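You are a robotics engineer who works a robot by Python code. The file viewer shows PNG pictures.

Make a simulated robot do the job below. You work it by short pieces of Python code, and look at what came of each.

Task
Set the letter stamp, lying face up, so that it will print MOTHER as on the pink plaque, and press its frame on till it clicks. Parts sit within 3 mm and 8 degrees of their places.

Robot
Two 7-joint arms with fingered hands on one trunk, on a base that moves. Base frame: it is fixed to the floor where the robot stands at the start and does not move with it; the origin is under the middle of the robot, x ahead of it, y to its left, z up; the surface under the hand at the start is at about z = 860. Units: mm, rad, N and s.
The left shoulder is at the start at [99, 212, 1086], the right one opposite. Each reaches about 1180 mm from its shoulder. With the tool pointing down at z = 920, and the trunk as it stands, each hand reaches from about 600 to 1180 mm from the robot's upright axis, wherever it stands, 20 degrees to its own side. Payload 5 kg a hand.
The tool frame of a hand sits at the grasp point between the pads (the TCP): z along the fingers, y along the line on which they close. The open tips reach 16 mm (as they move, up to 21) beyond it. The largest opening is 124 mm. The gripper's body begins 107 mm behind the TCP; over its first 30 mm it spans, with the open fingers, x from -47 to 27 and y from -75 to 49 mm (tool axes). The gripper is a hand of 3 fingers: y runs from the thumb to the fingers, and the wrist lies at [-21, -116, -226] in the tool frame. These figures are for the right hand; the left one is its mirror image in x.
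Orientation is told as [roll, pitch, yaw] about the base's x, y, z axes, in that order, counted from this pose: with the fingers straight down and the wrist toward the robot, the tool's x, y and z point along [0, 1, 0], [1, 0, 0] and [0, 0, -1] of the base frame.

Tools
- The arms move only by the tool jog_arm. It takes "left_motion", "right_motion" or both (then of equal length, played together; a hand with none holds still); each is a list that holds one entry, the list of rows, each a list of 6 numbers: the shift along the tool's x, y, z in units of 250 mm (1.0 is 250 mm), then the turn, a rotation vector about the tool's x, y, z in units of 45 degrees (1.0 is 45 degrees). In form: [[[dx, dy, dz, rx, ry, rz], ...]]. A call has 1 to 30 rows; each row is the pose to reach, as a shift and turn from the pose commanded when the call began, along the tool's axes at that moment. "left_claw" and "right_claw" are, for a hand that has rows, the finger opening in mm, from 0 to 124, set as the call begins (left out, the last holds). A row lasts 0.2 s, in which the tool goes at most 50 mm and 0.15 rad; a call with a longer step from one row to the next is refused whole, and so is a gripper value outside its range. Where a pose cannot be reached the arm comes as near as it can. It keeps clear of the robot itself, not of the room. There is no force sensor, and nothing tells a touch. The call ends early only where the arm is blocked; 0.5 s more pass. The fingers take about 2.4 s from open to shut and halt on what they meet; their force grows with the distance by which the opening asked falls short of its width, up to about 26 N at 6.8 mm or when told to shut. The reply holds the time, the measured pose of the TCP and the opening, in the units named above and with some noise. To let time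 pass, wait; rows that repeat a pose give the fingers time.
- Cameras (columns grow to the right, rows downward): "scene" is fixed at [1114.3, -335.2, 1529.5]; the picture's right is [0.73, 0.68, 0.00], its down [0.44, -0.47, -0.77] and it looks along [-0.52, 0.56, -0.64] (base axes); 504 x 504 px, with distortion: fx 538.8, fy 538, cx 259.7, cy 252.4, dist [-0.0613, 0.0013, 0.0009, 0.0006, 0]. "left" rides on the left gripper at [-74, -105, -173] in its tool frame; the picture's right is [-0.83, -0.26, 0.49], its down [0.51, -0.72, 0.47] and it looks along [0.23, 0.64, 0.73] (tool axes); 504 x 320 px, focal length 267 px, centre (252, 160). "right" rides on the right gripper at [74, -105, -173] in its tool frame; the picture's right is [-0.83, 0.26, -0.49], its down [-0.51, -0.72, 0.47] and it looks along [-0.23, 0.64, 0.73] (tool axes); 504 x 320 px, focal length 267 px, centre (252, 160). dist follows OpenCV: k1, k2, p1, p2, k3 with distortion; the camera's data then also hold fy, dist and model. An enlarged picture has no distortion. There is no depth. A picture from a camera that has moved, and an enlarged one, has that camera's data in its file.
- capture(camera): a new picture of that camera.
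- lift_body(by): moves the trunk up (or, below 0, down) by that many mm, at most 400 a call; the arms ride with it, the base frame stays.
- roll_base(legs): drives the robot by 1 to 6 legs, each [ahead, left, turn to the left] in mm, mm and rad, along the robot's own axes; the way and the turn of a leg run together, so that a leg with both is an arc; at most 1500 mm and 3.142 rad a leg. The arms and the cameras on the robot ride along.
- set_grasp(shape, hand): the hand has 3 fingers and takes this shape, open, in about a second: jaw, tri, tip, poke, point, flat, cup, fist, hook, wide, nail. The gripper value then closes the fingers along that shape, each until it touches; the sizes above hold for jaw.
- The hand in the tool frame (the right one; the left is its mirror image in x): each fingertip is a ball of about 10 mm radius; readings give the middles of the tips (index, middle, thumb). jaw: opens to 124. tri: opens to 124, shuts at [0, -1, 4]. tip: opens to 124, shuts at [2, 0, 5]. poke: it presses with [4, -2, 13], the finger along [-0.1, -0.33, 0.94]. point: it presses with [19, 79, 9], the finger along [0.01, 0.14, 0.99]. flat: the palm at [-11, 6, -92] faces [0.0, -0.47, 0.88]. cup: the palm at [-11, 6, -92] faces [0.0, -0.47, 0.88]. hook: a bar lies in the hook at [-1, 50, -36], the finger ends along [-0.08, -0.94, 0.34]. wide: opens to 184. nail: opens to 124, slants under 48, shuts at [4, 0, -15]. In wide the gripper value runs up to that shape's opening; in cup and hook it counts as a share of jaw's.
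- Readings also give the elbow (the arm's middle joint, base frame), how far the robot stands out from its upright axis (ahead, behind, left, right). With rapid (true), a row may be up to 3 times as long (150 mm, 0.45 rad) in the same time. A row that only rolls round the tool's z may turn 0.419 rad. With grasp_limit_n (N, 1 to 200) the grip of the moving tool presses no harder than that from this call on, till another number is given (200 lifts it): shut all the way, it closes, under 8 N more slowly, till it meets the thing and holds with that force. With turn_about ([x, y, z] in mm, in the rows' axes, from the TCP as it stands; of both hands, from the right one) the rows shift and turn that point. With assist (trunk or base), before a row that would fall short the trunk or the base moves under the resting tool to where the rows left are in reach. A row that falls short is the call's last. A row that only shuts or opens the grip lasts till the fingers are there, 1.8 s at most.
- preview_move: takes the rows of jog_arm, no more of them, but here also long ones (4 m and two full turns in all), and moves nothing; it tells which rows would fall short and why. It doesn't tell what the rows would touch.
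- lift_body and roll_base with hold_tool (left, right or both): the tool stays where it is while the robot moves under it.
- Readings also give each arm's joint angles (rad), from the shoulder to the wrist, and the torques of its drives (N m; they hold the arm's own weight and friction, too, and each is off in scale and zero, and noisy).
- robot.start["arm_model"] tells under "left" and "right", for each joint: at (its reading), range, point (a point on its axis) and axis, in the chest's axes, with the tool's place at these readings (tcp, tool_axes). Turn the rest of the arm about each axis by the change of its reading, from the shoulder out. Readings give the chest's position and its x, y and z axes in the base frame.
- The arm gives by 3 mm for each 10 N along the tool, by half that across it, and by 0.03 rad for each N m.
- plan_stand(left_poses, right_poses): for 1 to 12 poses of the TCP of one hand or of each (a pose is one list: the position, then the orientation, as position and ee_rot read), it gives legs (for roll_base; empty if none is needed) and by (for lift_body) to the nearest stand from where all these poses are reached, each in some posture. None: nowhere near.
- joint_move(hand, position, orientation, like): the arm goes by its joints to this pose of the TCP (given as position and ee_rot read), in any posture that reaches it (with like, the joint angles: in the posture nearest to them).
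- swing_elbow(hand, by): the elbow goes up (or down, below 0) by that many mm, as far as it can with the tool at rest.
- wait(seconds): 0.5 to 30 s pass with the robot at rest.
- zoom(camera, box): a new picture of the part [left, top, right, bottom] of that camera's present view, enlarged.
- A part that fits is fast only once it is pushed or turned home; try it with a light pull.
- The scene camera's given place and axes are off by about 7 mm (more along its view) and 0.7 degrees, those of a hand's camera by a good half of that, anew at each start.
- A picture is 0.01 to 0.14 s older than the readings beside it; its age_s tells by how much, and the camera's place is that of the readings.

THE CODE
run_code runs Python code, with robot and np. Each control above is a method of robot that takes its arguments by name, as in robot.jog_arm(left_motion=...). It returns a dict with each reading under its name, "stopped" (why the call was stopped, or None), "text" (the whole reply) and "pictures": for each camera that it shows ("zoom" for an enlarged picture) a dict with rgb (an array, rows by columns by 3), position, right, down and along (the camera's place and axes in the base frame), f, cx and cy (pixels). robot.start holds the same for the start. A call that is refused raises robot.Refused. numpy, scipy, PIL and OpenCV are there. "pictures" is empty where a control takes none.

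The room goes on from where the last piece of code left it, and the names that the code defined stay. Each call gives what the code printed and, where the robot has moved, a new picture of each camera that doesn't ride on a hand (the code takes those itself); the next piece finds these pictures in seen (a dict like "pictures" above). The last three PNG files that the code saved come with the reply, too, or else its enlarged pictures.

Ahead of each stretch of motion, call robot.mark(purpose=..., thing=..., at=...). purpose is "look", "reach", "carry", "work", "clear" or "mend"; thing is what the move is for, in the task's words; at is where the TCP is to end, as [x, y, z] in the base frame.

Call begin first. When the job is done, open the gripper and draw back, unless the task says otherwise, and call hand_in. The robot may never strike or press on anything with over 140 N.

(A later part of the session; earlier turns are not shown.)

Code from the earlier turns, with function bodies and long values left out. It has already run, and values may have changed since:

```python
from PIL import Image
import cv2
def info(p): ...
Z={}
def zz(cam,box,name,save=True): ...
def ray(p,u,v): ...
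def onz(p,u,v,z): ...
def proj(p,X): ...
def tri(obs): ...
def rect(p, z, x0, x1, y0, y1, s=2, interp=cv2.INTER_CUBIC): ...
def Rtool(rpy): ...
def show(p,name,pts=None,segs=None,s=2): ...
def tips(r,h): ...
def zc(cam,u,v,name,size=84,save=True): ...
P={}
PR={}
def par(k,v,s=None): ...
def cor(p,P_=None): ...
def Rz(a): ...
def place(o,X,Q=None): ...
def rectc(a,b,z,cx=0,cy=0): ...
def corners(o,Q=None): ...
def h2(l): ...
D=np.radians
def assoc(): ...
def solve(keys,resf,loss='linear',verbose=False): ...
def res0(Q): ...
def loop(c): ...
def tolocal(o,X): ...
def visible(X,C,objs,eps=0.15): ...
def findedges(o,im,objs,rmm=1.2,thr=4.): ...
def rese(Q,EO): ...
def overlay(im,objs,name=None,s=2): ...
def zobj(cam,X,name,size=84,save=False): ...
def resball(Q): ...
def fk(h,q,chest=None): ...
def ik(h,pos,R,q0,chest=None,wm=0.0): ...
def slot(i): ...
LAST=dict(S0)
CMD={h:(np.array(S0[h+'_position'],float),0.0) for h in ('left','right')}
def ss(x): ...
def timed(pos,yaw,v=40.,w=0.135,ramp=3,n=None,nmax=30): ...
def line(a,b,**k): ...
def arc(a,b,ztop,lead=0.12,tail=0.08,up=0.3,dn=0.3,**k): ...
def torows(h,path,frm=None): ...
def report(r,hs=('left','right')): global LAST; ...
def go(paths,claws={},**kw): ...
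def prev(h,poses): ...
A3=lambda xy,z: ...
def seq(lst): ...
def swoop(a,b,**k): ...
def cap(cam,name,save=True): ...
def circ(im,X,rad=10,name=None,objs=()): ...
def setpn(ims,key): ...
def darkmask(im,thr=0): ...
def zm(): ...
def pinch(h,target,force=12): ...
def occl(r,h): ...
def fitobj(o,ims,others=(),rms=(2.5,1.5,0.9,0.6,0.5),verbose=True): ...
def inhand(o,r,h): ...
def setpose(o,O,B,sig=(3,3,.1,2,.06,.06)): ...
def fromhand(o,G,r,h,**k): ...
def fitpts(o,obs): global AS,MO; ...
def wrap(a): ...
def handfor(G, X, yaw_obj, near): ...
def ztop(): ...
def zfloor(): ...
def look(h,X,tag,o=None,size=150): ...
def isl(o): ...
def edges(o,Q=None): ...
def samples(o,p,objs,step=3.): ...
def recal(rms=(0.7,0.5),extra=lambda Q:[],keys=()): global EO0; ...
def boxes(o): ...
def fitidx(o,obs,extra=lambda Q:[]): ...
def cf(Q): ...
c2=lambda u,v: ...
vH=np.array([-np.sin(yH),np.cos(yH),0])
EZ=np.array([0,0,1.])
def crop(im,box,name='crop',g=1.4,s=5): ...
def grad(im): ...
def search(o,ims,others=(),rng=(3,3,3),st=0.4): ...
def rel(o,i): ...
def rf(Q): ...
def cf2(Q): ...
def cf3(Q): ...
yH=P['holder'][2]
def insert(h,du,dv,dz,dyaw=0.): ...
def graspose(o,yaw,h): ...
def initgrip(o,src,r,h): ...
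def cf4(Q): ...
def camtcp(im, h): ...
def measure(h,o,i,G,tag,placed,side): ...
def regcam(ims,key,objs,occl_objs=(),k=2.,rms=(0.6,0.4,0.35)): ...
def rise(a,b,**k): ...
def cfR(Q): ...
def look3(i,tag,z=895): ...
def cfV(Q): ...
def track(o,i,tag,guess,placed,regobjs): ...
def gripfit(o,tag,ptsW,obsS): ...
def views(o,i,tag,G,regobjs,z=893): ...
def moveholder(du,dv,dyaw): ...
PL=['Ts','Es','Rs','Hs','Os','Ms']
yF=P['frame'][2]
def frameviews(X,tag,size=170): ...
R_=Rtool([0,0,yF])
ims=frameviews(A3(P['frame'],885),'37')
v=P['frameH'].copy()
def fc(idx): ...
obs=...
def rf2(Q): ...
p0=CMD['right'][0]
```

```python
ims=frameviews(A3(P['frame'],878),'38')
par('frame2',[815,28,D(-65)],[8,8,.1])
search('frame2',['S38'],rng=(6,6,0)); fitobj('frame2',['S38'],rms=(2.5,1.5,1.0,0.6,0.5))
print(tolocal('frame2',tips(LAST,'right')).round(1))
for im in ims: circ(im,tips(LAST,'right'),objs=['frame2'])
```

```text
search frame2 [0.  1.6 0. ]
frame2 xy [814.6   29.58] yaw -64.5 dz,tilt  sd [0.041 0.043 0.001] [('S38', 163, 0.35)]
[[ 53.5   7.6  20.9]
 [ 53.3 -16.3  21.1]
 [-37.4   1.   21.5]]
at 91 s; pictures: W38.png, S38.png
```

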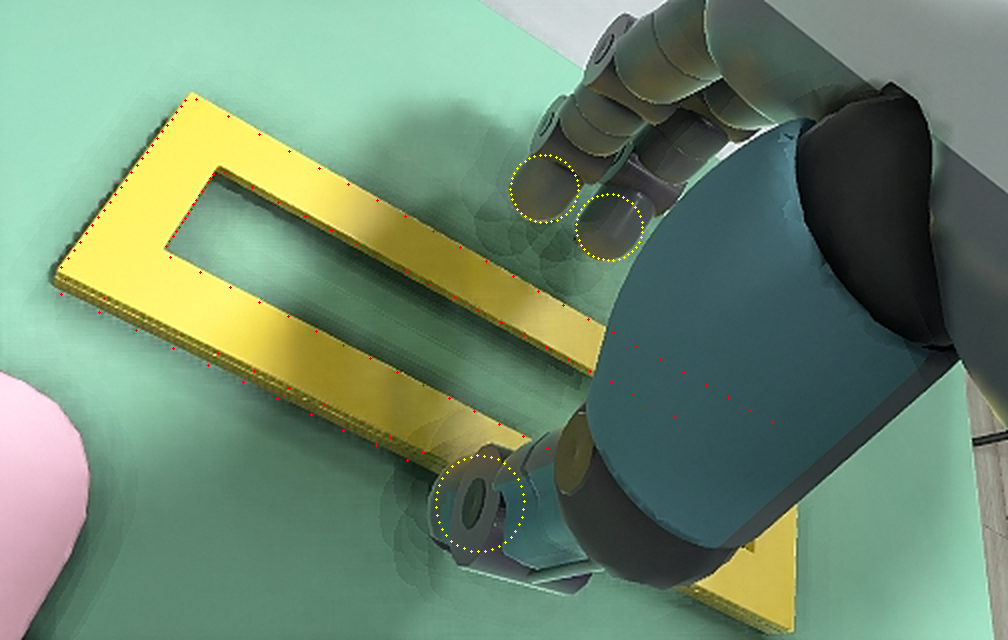

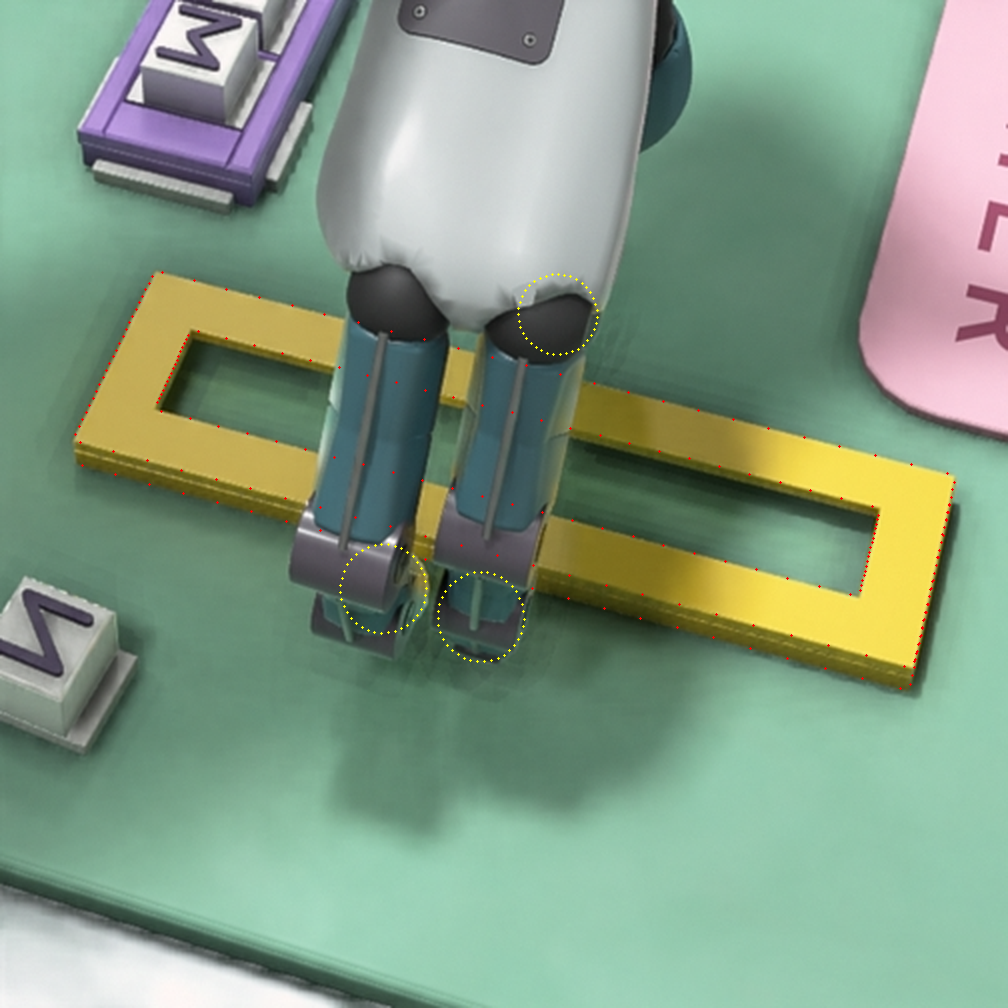

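```python
yF=float(P['frame2'][2]); xf=np.array([np.cos(yF),np.sin(yF),0]); yf=np.array([-np.sin(yF),np.cos(yF),0])
p0=CMD['right'][0]
path=[(p0+a*xf+0.5*yf-z*EZ,yF) for a,z in [(-4,0),(-7.7,1.5),(-7.7,4.5),(-7.7,7.2),(-7.7,9.0)]]
r=go({'right':path},{'right':60})
```

```text
right pos [817.4, 29.5, 888.5] err [0.6 0.6 3. ] rot [0.001, 0.0, -1.128] cmd yaw -1.126 grip 60.2 tips [[8.1, 40.7, 5.3], [-16.4, 40.2, 4.8], [0.5, -39.9, 3.3]]
   q [2.468, 0.188, -1.881, 1.466, 1.401, -1.803, 2.332] tau [56.01, 2.39, 9.29, -6.51, -0.74, -0.97, -0.01]
t 92.4 stopped None chest [82.7, -0.1, 1098.2]
at 92 s; pictures: scene
```

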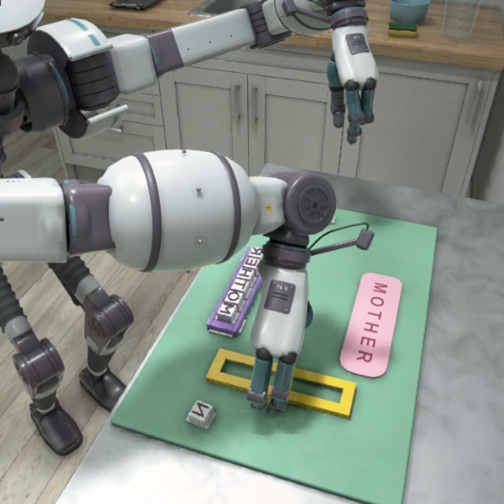

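```python
R_=Rtool([0,0,yF]); C=A3(P['frame2'],880)
print(tolocal('frame2',tips(LAST,'right')).round(1))
p=zobj('right',C+R_@np.array([0,-30,0]),'W39',100,True)
p=zobj('right',C+R_@np.array([0,32,0]),'W39b',84,True)
p=zobj('left',C+R_@np.array([0,-40,0]),'V39',60,True)
```

```text
[[ 42.   10.5  11.6]
 [ 41.4 -14.   12.1]
 [-38.6   3.1  13.6]]
at 92 s; pictures: W39.png, W39b.png, V39.png
```

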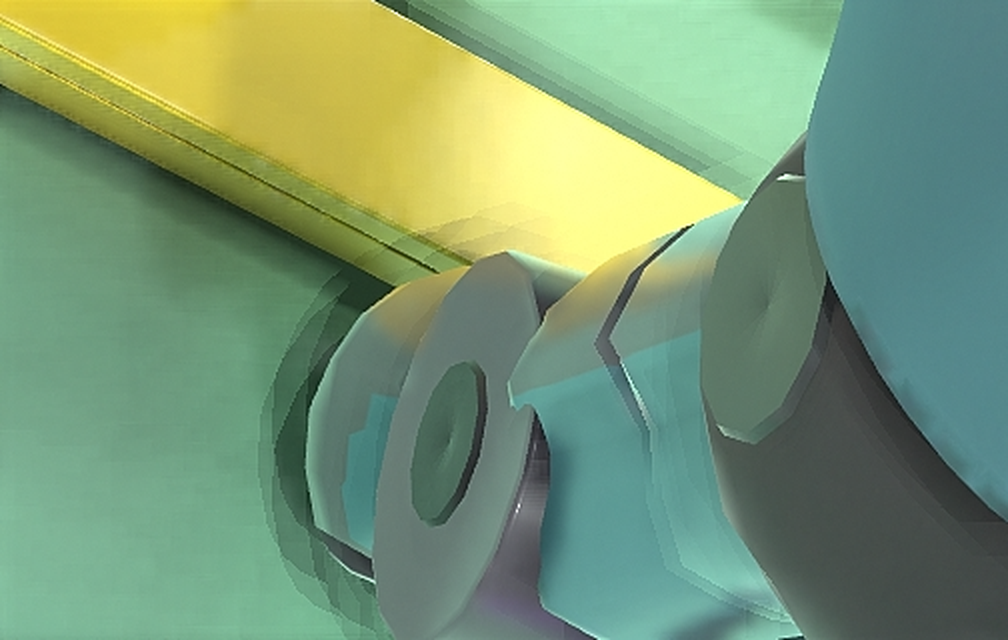

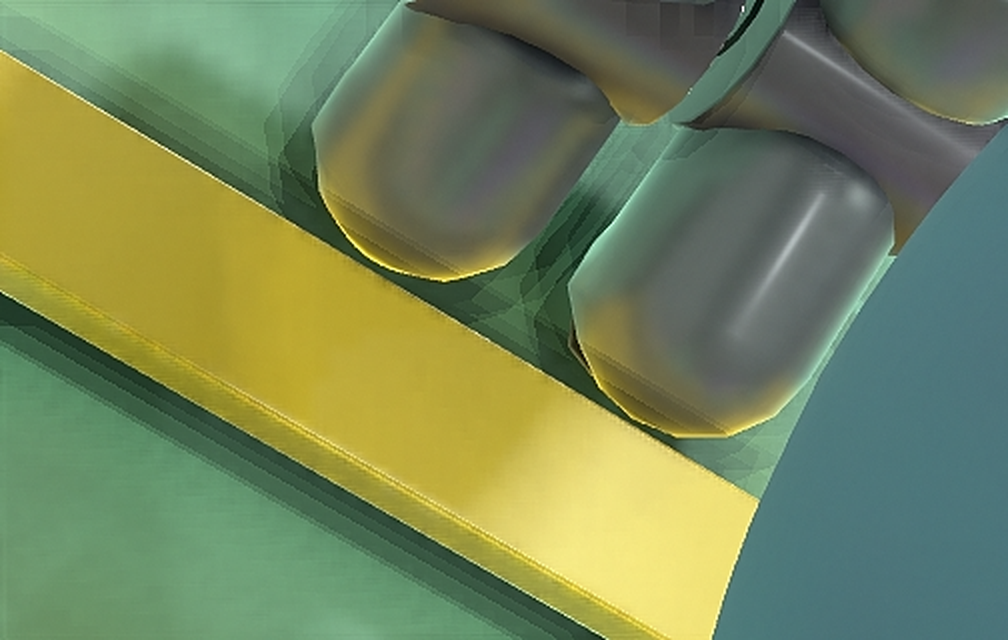

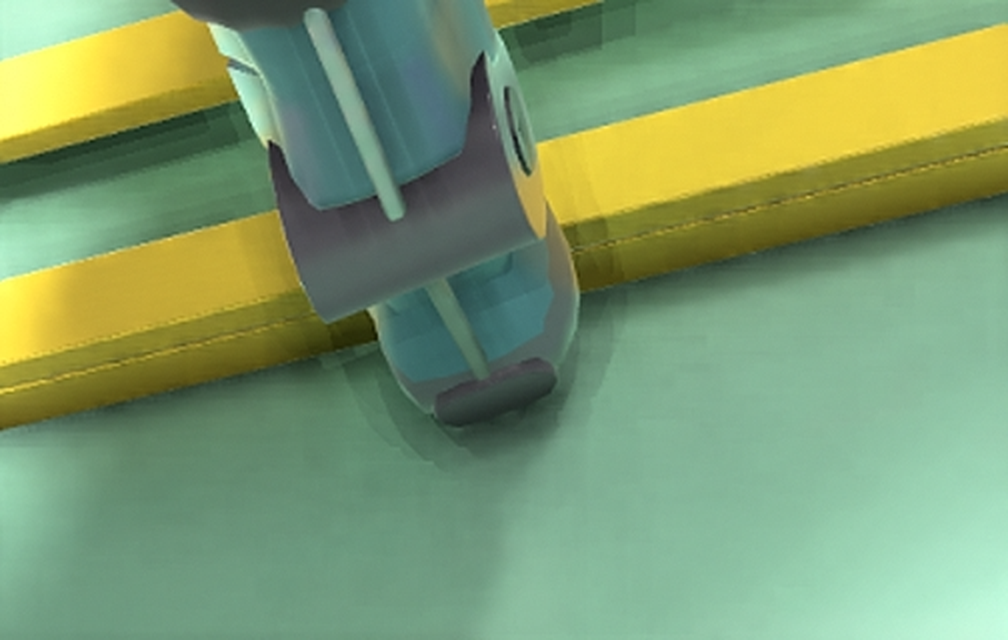

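```python
r=go({'right':[CMD['right']]*3},{'right':48},grasp_limit_n=5)
print(tolocal('frame2',tips(LAST,'right')).round(1))
p=zobj('right',C+R_@np.array([0,-30,0]),'W40',100,True)
p=zobj('right',C+R_@np.array([0,32,0]),'W40b',84,True)
p=zobj('left',C+R_@np.array([0,-40,0]),'V40',60,True)
```

```text
right pos [817.2, 29.1, 888.7] err [0.4 0.2 3.2] rot [0.001, 0.0, -1.128] cmd yaw -1.126 grip 52.6 tips [[8.3, 36.3, 5.4], [-15.8, 36.7, 4.8], [0.0, -37.9, 3.0]]
   q [2.468, 0.188, -1.881, 1.468, 1.401, -1.803, 2.332] tau [56.72, 1.69, 10.42, -6.21, -0.91, -0.83, -0.24]
t 93.5 stopped None chest [82.5, -0.2, 1098.1]
[[ 37.9  10.4  11.7]
 [ 38.2 -13.7  12.3]
 [-36.3   2.2  14.1]]
at 93 s; pictures: scene, W40.png, W40b.png, V40.png
```

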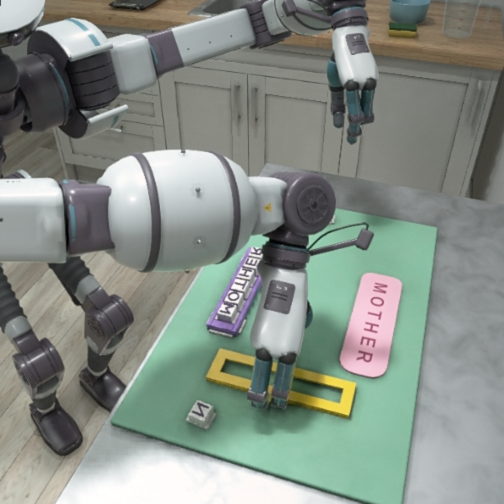

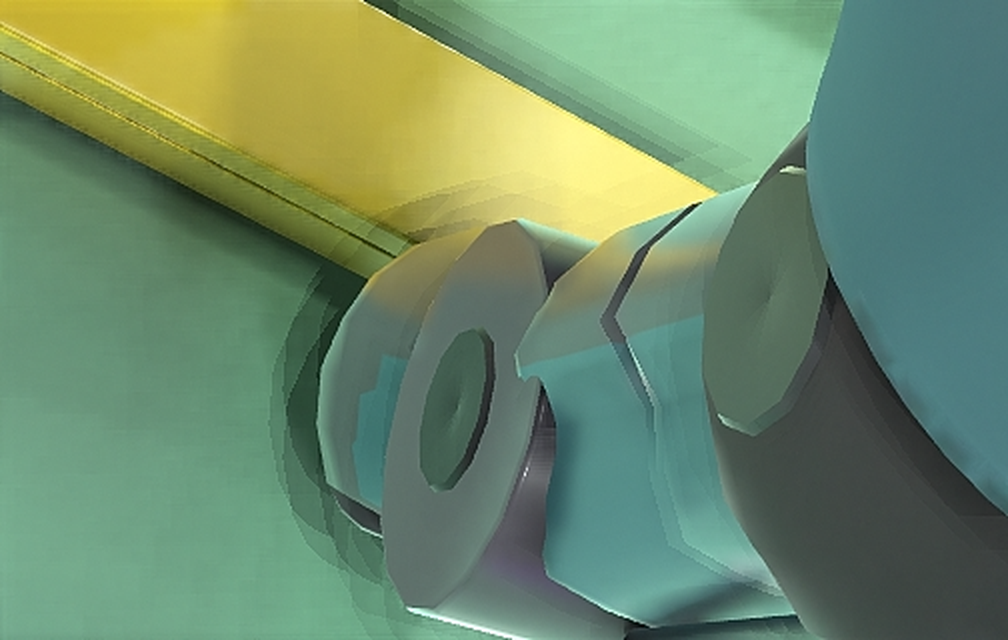

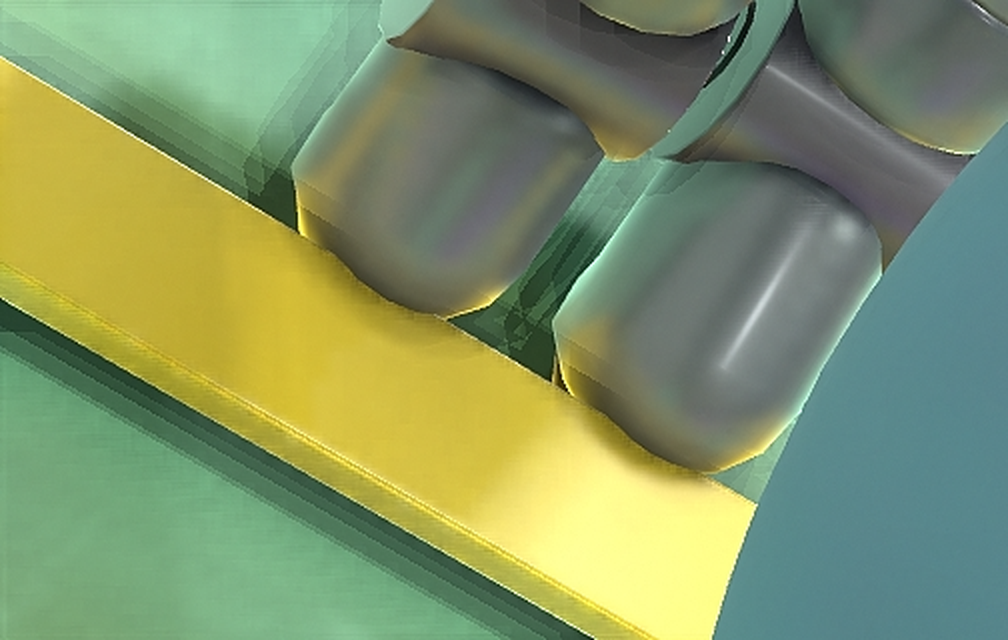

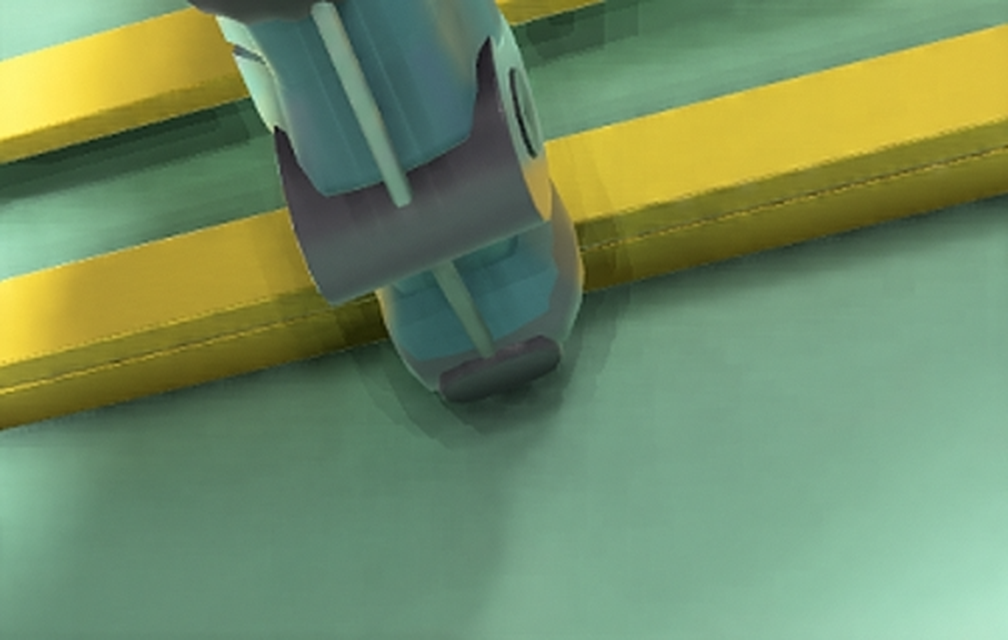

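```python
p0=CMD['right'][0]
r=go({'right':[(p0-1.3*EZ,yF),(p0-2.6*EZ,yF)]})
print(tolocal('frame2',tips(LAST,'right')).round(1))
p=zobj('right',C+R_@np.array([0,-30,0]),'W41',100,True)
p=zobj('right',C+R_@np.array([0,32,0]),'W41b',84,True)
p=zobj('left',C+R_@np.array([0,-40,0]),'V41',60,True)
```

```text
right pos [817.3, 29.3, 888.5] err [0.5 0.4 5.6] rot [0.0, -0.003, -1.13] cmd yaw -1.126 grip 52.6 tips [[8.3, 36.3, 5.4], [-15.8, 36.7, 4.8], [0.0, -37.9, 3.0]]
   q [2.466, 0.187, -1.883, 1.466, 1.398, -1.803, 2.334] tau [49.99, 1.7, 9.58, -5.0, -0.23, -0.3, -0.21]
t 93.9 stopped None chest [81.5, 1.1, 1099.1]
[[ 37.8  10.5  11.6]
 [ 38.1 -13.6  12.2]
 [-36.5   2.5  13.8]]
at 94 s; pictures: scene, W41.png, W41b.png, V41.png
```

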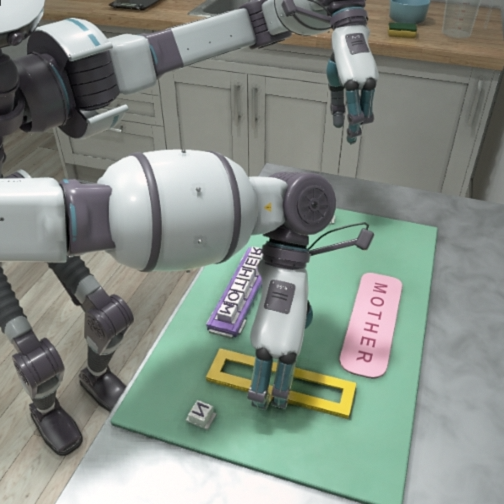

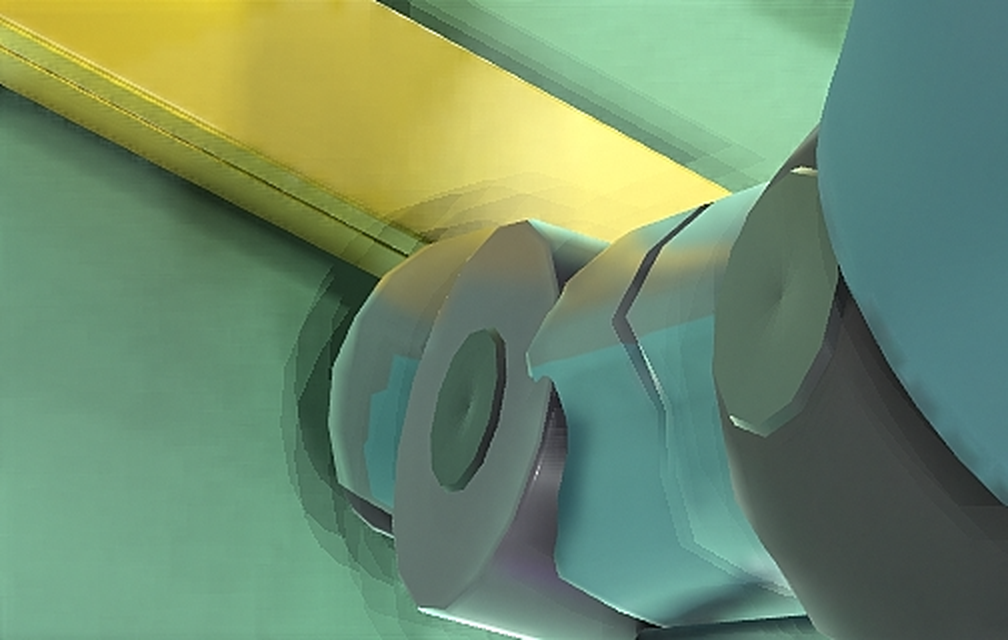

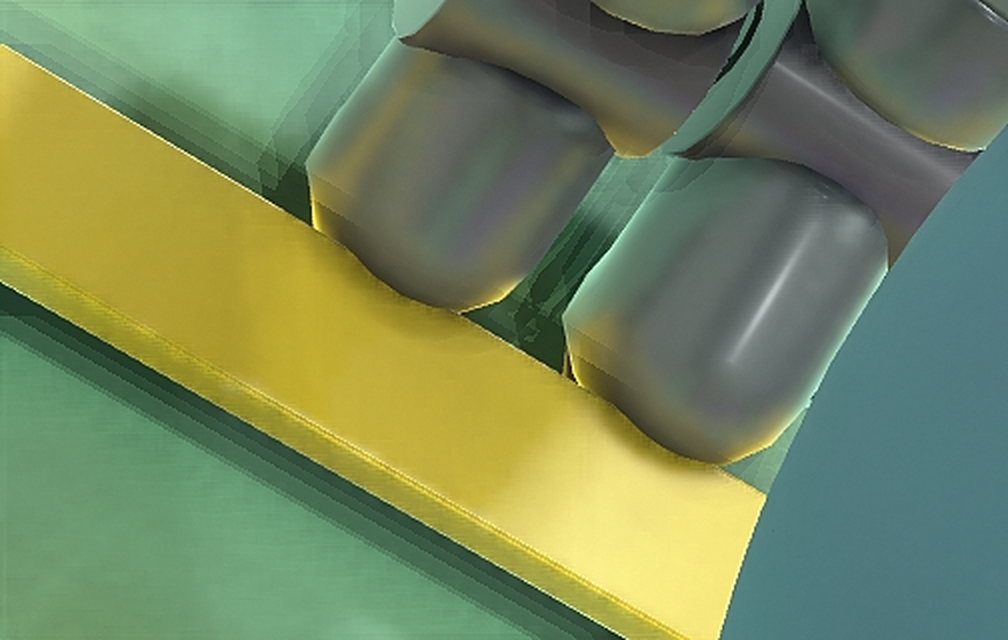

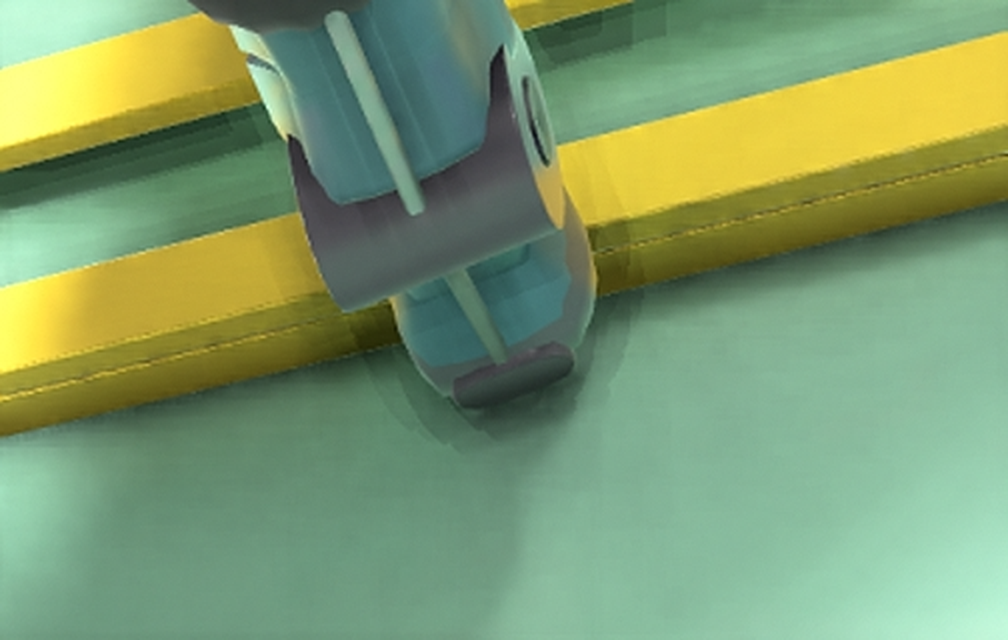

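```python
robot.mark(purpose='carry',thing='frame',at=[float(P['holder'][0]),float(P['holder'][1]),897.])
p0=CMD['right'][0]
r=go({'right':[(p0+z*EZ,yF) for z in (3,7,11.5)]})
p=zobj('right',C+R_@np.array([0,-30,-8]),'W42',100,True)
p=zobj('right',C+R_@np.array([0,32,-8]),'W42b',84,True)
p=zobj('left',C+R_@np.array([0,-40,-8]),'V42',60,True)
```

```text
right pos [817.6, 30.0, 896.3] err [0.8 1.1 1.9] rot [0.001, -0.001, -1.13] cmd yaw -1.126 grip 52.2 tips [[8.3, 36.3, 5.4], [-15.8, 36.7, 4.8], [0.0, -37.9, 3.0]]
   q [2.473, 0.19, -1.873, 1.466, 1.403, -1.812, 2.325] tau [56.1, 1.08, 12.1, -7.01, -1.09, -0.96, -0.17]
t 94.9 stopped None chest [82.0, 1.2, 1099.0]
at 95 s; pictures: scene, W42.png, W42b.png, V42.png
```

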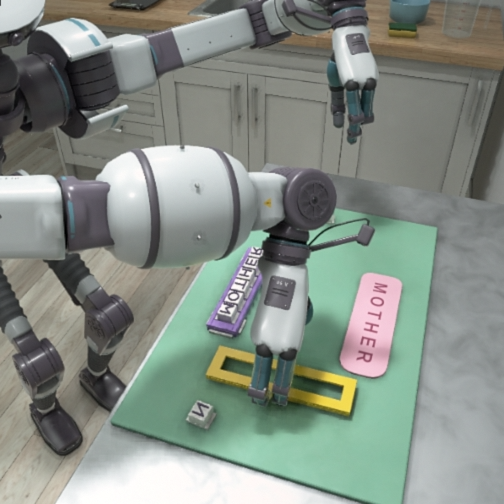

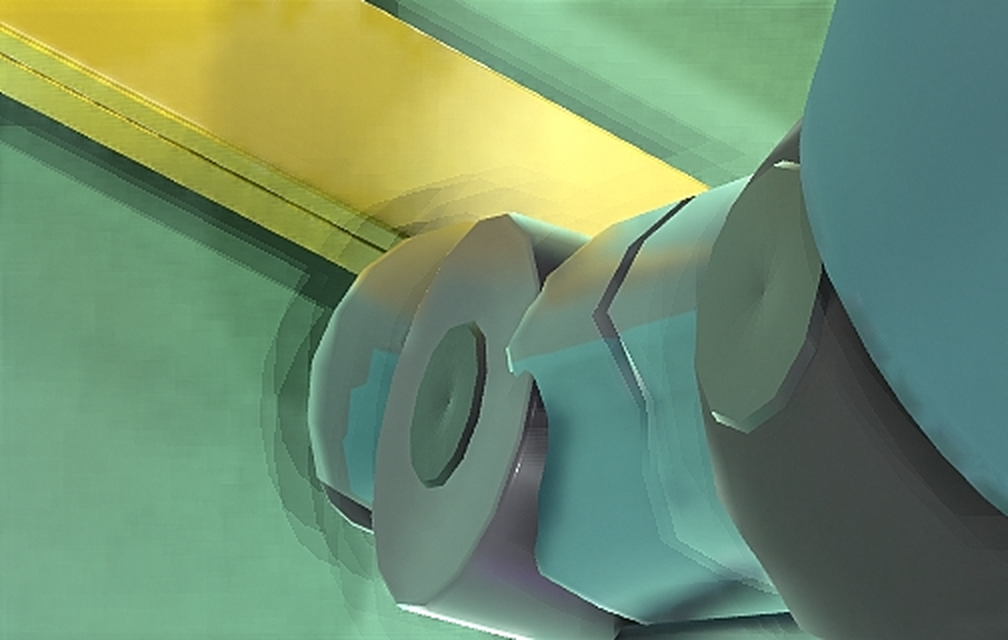

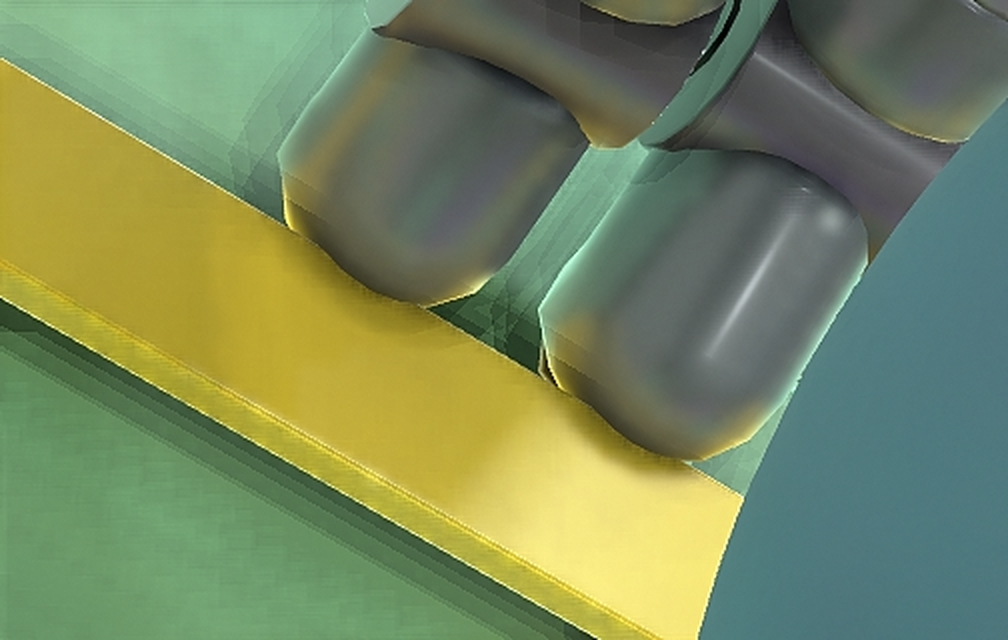

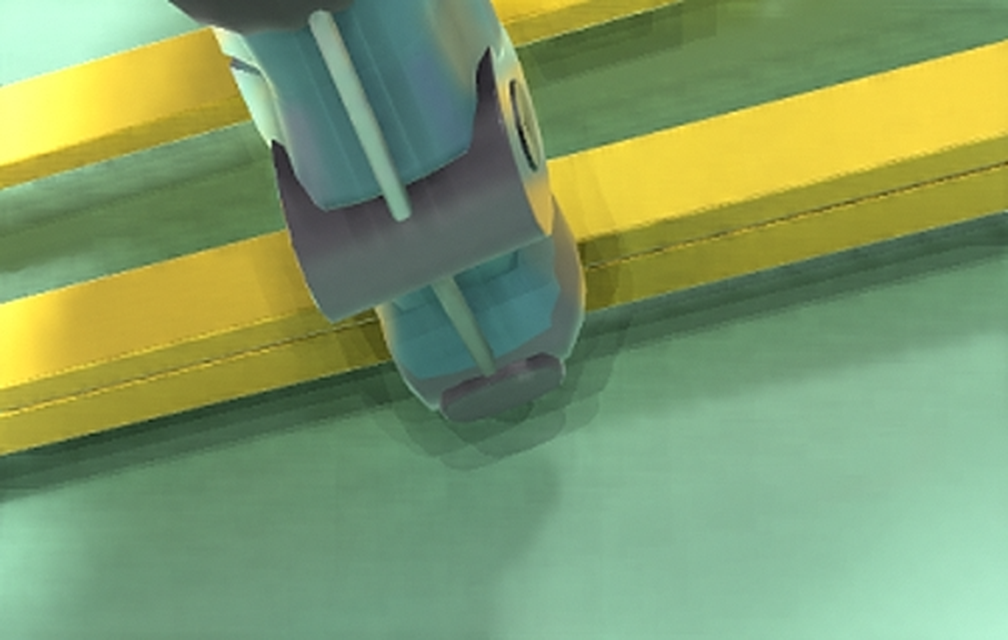

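```python
BOX={'a':[170,230,254,283],'b':[200,150,284,203],'c':[60,100,170,170]}
def snap(tag):
    for k,b in BOX.items():
        p=zz('right',b,'F'+k+tag,False); p['cam']='right'
def shift(a,b):
    out=[]
    for k in BOX:
        m=[]
        for t in (a,b):
            I=Z['F'+k+t]['rgb'].astype(float); y=np.clip(((I[...,0]-I[...,2])/(I.sum(2)+1)-0.12)/0.1,0,1); m.append(y)
        cols=np.arange(10,120); res=[]
        for y in m:
            yy=y[:,cols]; w=yy.sum(0); res.append(((yy*np.arange(yy.shape[0])[:,None]).sum(0)/(w+1e-6)).mean())
        out.append(round((res[1]-res[0])/ (Z['F'+k+a]['f']/225),2))
    return out
snap('0')
r=robot.wait(seconds=1.0); report(r,['right'])
snap('1'); print('shift of the frame in the hand camera, mm',shift('0','1'))
Image.fromarray(np.vstack([np.hstack([Z['F'+k+t]['rgb'] for t in '01']) for k in BOX])).save('creep.png')
```

```text
right pos [817.8, 29.9, 896.0] err [1.  1.  1.6] rot [0.0, -0.001, -1.13] cmd yaw -1.126 grip 52.2 tips [[8.3, 36.3, 5.4], [-15.8, 36.7, 4.8], [0.0, -37.9, 3.0]]
   q [2.473, 0.19, -1.873, 1.466, 1.403, -1.812, 2.325] tau [59.08, 2.03, 12.42, -8.29, -1.02, -0.81, 0.05]
t 95.9 stopped None chest [82.7, 0.7, 1098.1]
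shift of the frame in the hand camera, mm [np.float64(0.0), np.float64(0.11), np.float64(0.0)]
at 96 s; pictures: scene, creep.png
```

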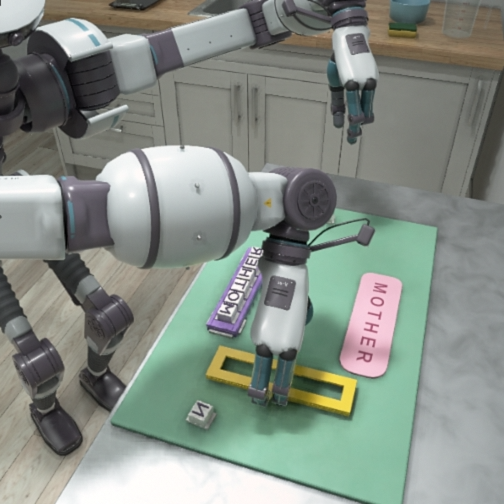

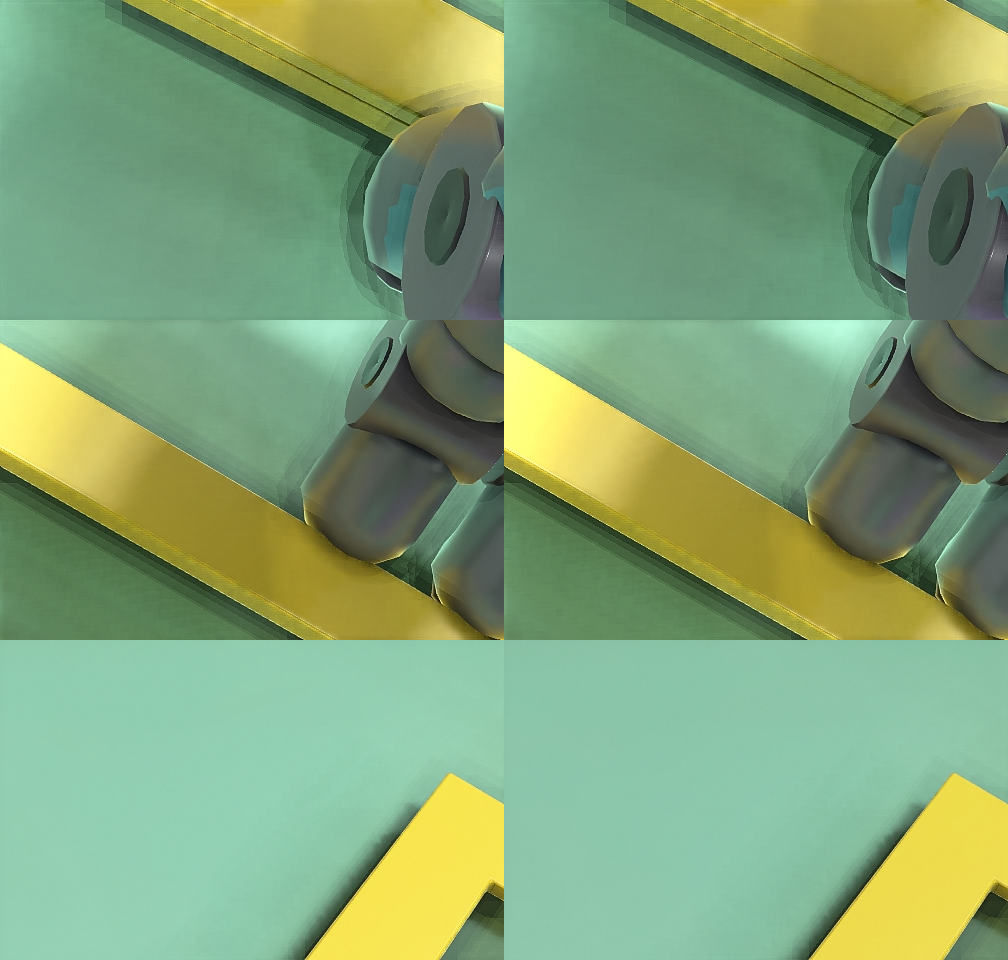

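```python
ims=frameviews(A3(P['frame2'],886),'43')
def maskhand(im):
    I=Z[im]['rgb'].astype(float); r_,g_,b_=I[...,0],I[...,1],I[...,2]
    yellow=(r_>b_*1.6)&(g_>b_*1.5); green=(g_>r_*1.12)&(g_>b_*1.08)
    return ~cv2.erode((cv2.morphologyEx((yellow|green).astype(np.uint8),cv2.MORPH_CLOSE,np.ones((5,5),np.uint8))),np.ones((7,7),np.uint8)).astype(bool)
for im in ims: Z[im]['mask']=maskhand(im)
v=P['frame2']; par('frameH',[v[0]+0.3,v[1]+0.5,v[2],7.5,0,0],[1.,1.,.05,1.,.05,.05])
par('pn43',[-1,0,0,0,0,0]); PR['pn43']=(np.array([-1.,-.5,0,0,0,0]),np.array([1,1,1,.002,.002,.002])); Z['W43']['pn']='pn43'
for rm in (2.0,1.5,1.0,0.7,0.5):
    E=[e for im in ims for e in [findedges('frameH',im,['frameH'],rm)] if e]
    solve(['frameH','pn43'],lambda Q:[x/1.5 for x in rese(Q,E)],'soft_l1',rm==0.5)
print('bottom corners over the mat',(place('frameH',corners('frame')[8:])[:,2]-zm()).round(1))
p_,R2=camtcp('W43','right'); O=place('frameH',np.zeros((1,3)))[0]; B=(place('frameH',np.eye(3))-O).T; GF=(R2.T@(O-p_),R2.T@B)
print(p_.round(1),CMD['right'][0].round(1),GF[0].round(1),GF[1].round(4))
Rc=Rtool([0,0,CMD['right'][1]]); GFc=(Rc.T@(O-CMD['right'][0]),Rc.T@B); print(GFc[0].round(1))
for im in ims: overlay(im,['frameH'])
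tg=handfor(GFc,A3(P['holder'],903.5),yH,D(25)); print(tg)
path=arc(CMD['right'],tg,935,lead=0.13,tail=0.08,up=0.24,dn=0.2,v=20,w=0.11,ramp=5); print(len(path),[np.round(p).tolist()+[round(np.degrees(y))] for p,y in path])
prev('right',path)
```

```text
cost 8.566846453614634 254
frameH [814.911  29.843  -1.125   6.926   0.003   0.011] +- [0.172 0.246 0.002 0.384 0.002 0.004]
pn43 [ 0.288  1.022  0.86  -0.001  0.001 -0.   ] +- [0.6   0.632 0.597 0.002 0.002 0.002]
bottom corners over the mat [6.9 7.5 7.  6.3]
[817.9  28.4 895.3] [816.8  28.9 894.4] [-2.1 -2.6 16.8] [[ 0.0034  1.     -0.0038]
 [ 0.9999 -0.0034  0.0101]
 [ 0.0101 -0.0039 -0.9999]]
[-1.3 -1.7 15.9]
(array([640.86157341, 131.63031714, 919.40491613]), np.float64(0.4355133098584845))
21 [[817.0, 29.0, 898.0, -65], [817.0, 29.0, 906.0, -65], [817.0, 29.0, 918.0, -65], [814.0, 30.0, 932.0, -63], [802.0, 37.0, 935.0, -57], [790.0, 44.0, 935.0, -51], [778.0, 51.0, 935.0, -45], [766.0, 58.0, 935.0, -39], [754.0, 65.0, 935.0, -33], [742.0, 72.0, 935.0, -27], [730.0, 79.0, 935.0, -20], [718.0, 86.0, 935.0, -14], [706.0, 93.0, 935.0, -8], [694.0, 100.0, 935.0, -2], [682.0, 108.0, 935.0, 4], [670.0, 115.0, 935.0, 10], [658.0, 122.0, 935.0, 16], [649.0, 127.0, 935.0, 21], [641.0, 131.0, 931.0, 25], [641.0, 132.0, 923.0, 25], [641.0, 132.0, 919.0, 25]]
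every row is in reach
right fingertips at the last pose, as now bent (base frame): [[670.0, 155.0, 916.0], [680.0, 133.0, 916.0], [606.0, 116.0, 918.0]]
at 96 s; pictures: scene, W43.png, S43.png
```

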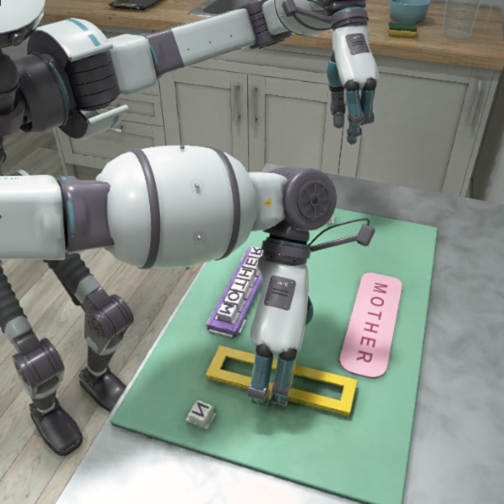

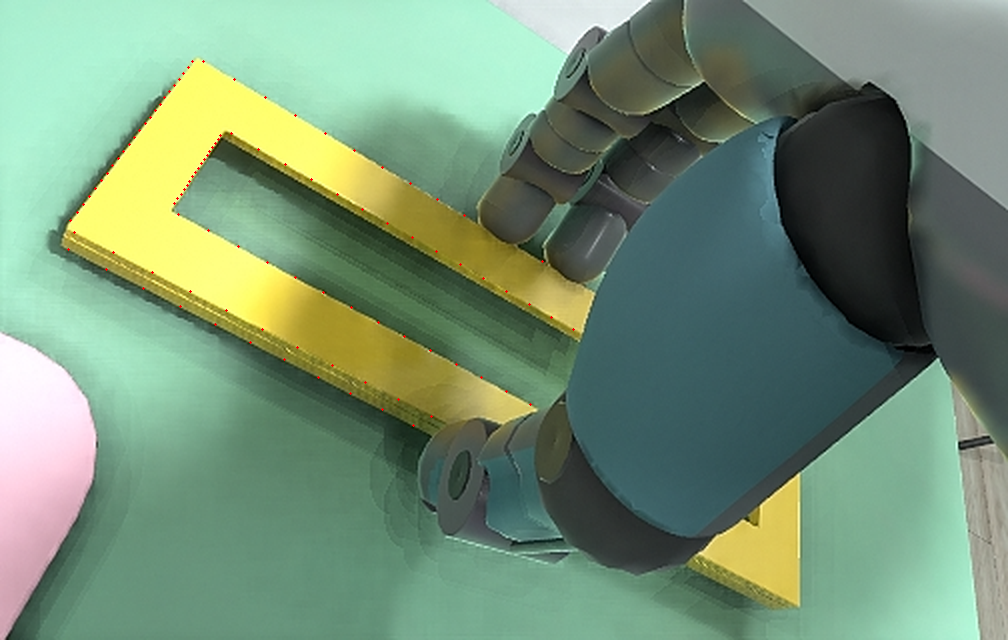

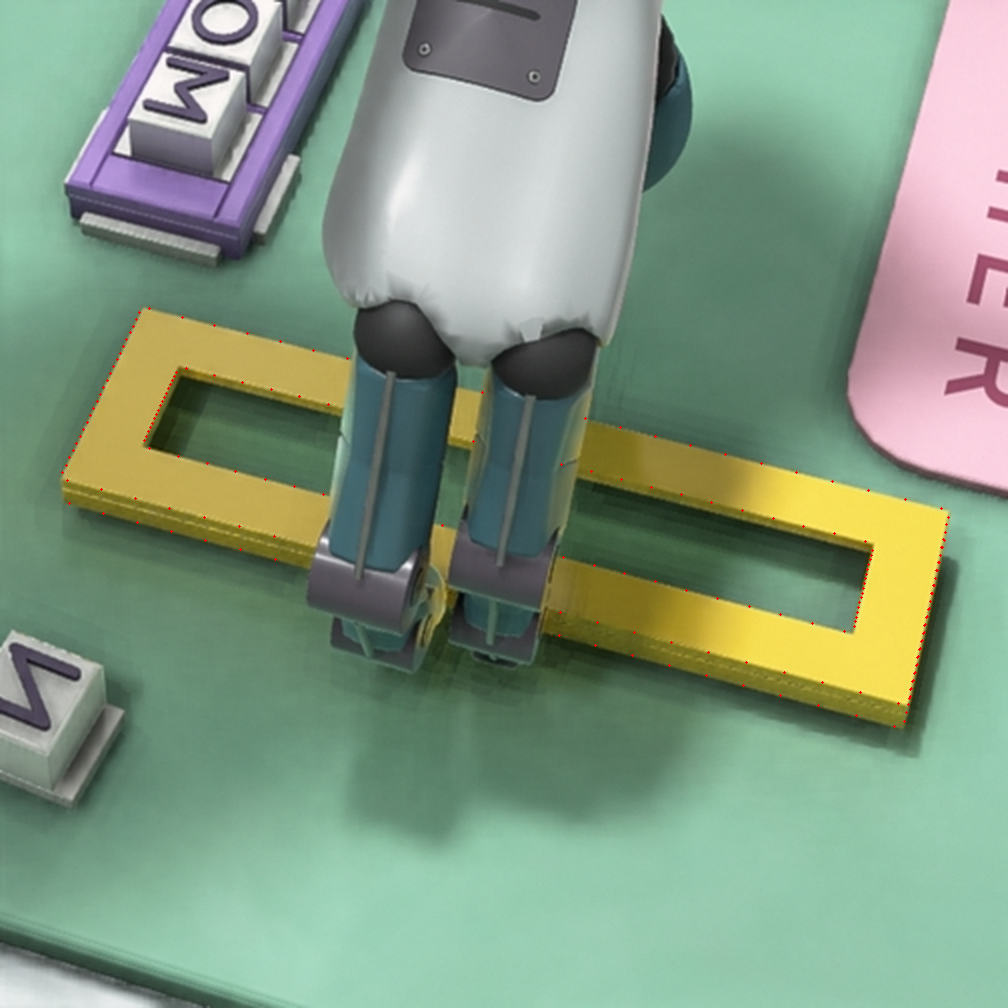

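```python
zobj('scene',A3(slot(0.7),885),'S44a'); zobj('scene',A3(slot(3.8),885),'S44b')
zobj('left',A3(slot(4.3),885),'V44a',110); zobj('left',A3(slot(0.8),885),'V44b',90)
r=go({'right':path})
```

```text
right pos [638.9, 132.4, 920.7] err [-2.   0.8  1.3] rot [0.006, -0.001, 0.434] cmd yaw 0.436 grip 51.0 tips [[8.3, 36.3, 5.4], [-15.8, 36.7, 4.8], [0.5, -36.8, 3.3]]
   q [2.52, 0.417, -1.763, 2.084, 1.155, -1.183, 1.375] tau [47.4, 1.62, 11.8, -5.32, -1.19, 0.54, -0.04]
t 100.5 stopped None chest [82.6, 0.4, 1098.4]
at 101 s; pictures: scene, 417_zoom.png, 419_zoom.png, 421_zoom.png
```

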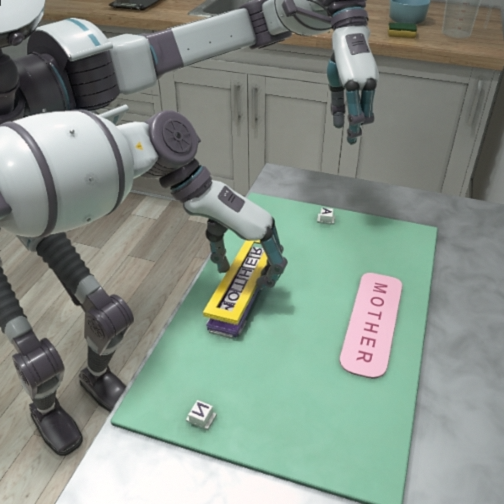

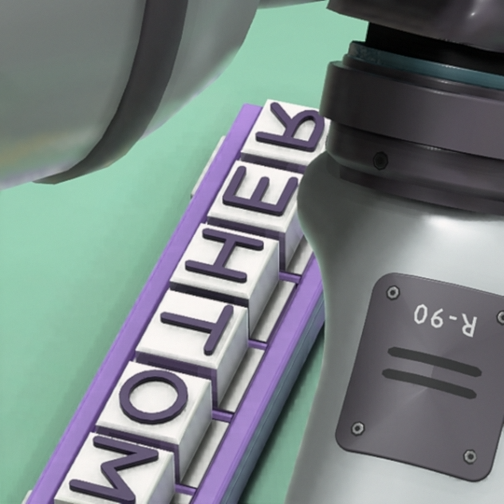

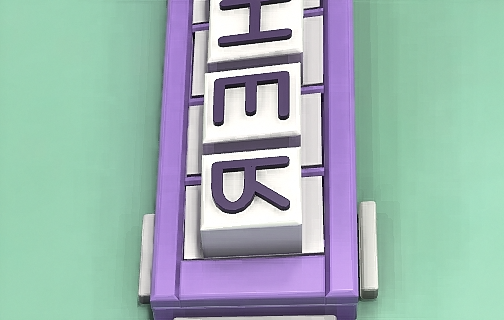

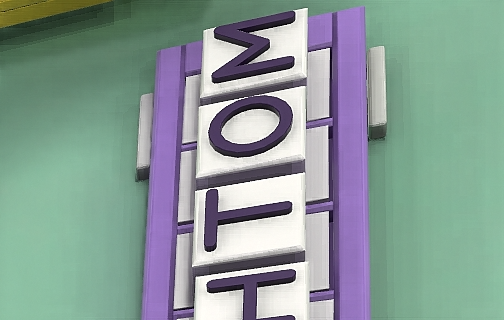

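```python
def fviews(tag,z):
    oc=occl(LAST,'right'); c=A3(P['holder'],z)
    for cam,nm,X,sz in [('scene','Sa',c-78*vH,84),('scene','Sb',c+75*vH,84),('left','Va',c+85*vH,100),('left','Vb',c-75*vH,84),('right','Wa',c+72*vH,200),('right','Wb',c+10*vH,200)]:
        p=zobj(cam,X,nm+tag,sz); p['occ']=oc
    return [n+tag for n in ['Sa','Sb','Va','Vb','Wa','Wb']]
ims=fviews('45',902)
Rc=Rtool([0,0,CMD['right'][1]]); setpose('frameH',CMD['right'][0]+Rc@GFc[0],Rc@GFc[1],sig=(3,3,.03,3,.03,.03))
for im in ['Sa45','Va45','Wa45']: overlay(im,['frameH','holder']+PL)
```

```text
at 101 s; pictures: Sa45.png, Va45.png, Wa45.png
```

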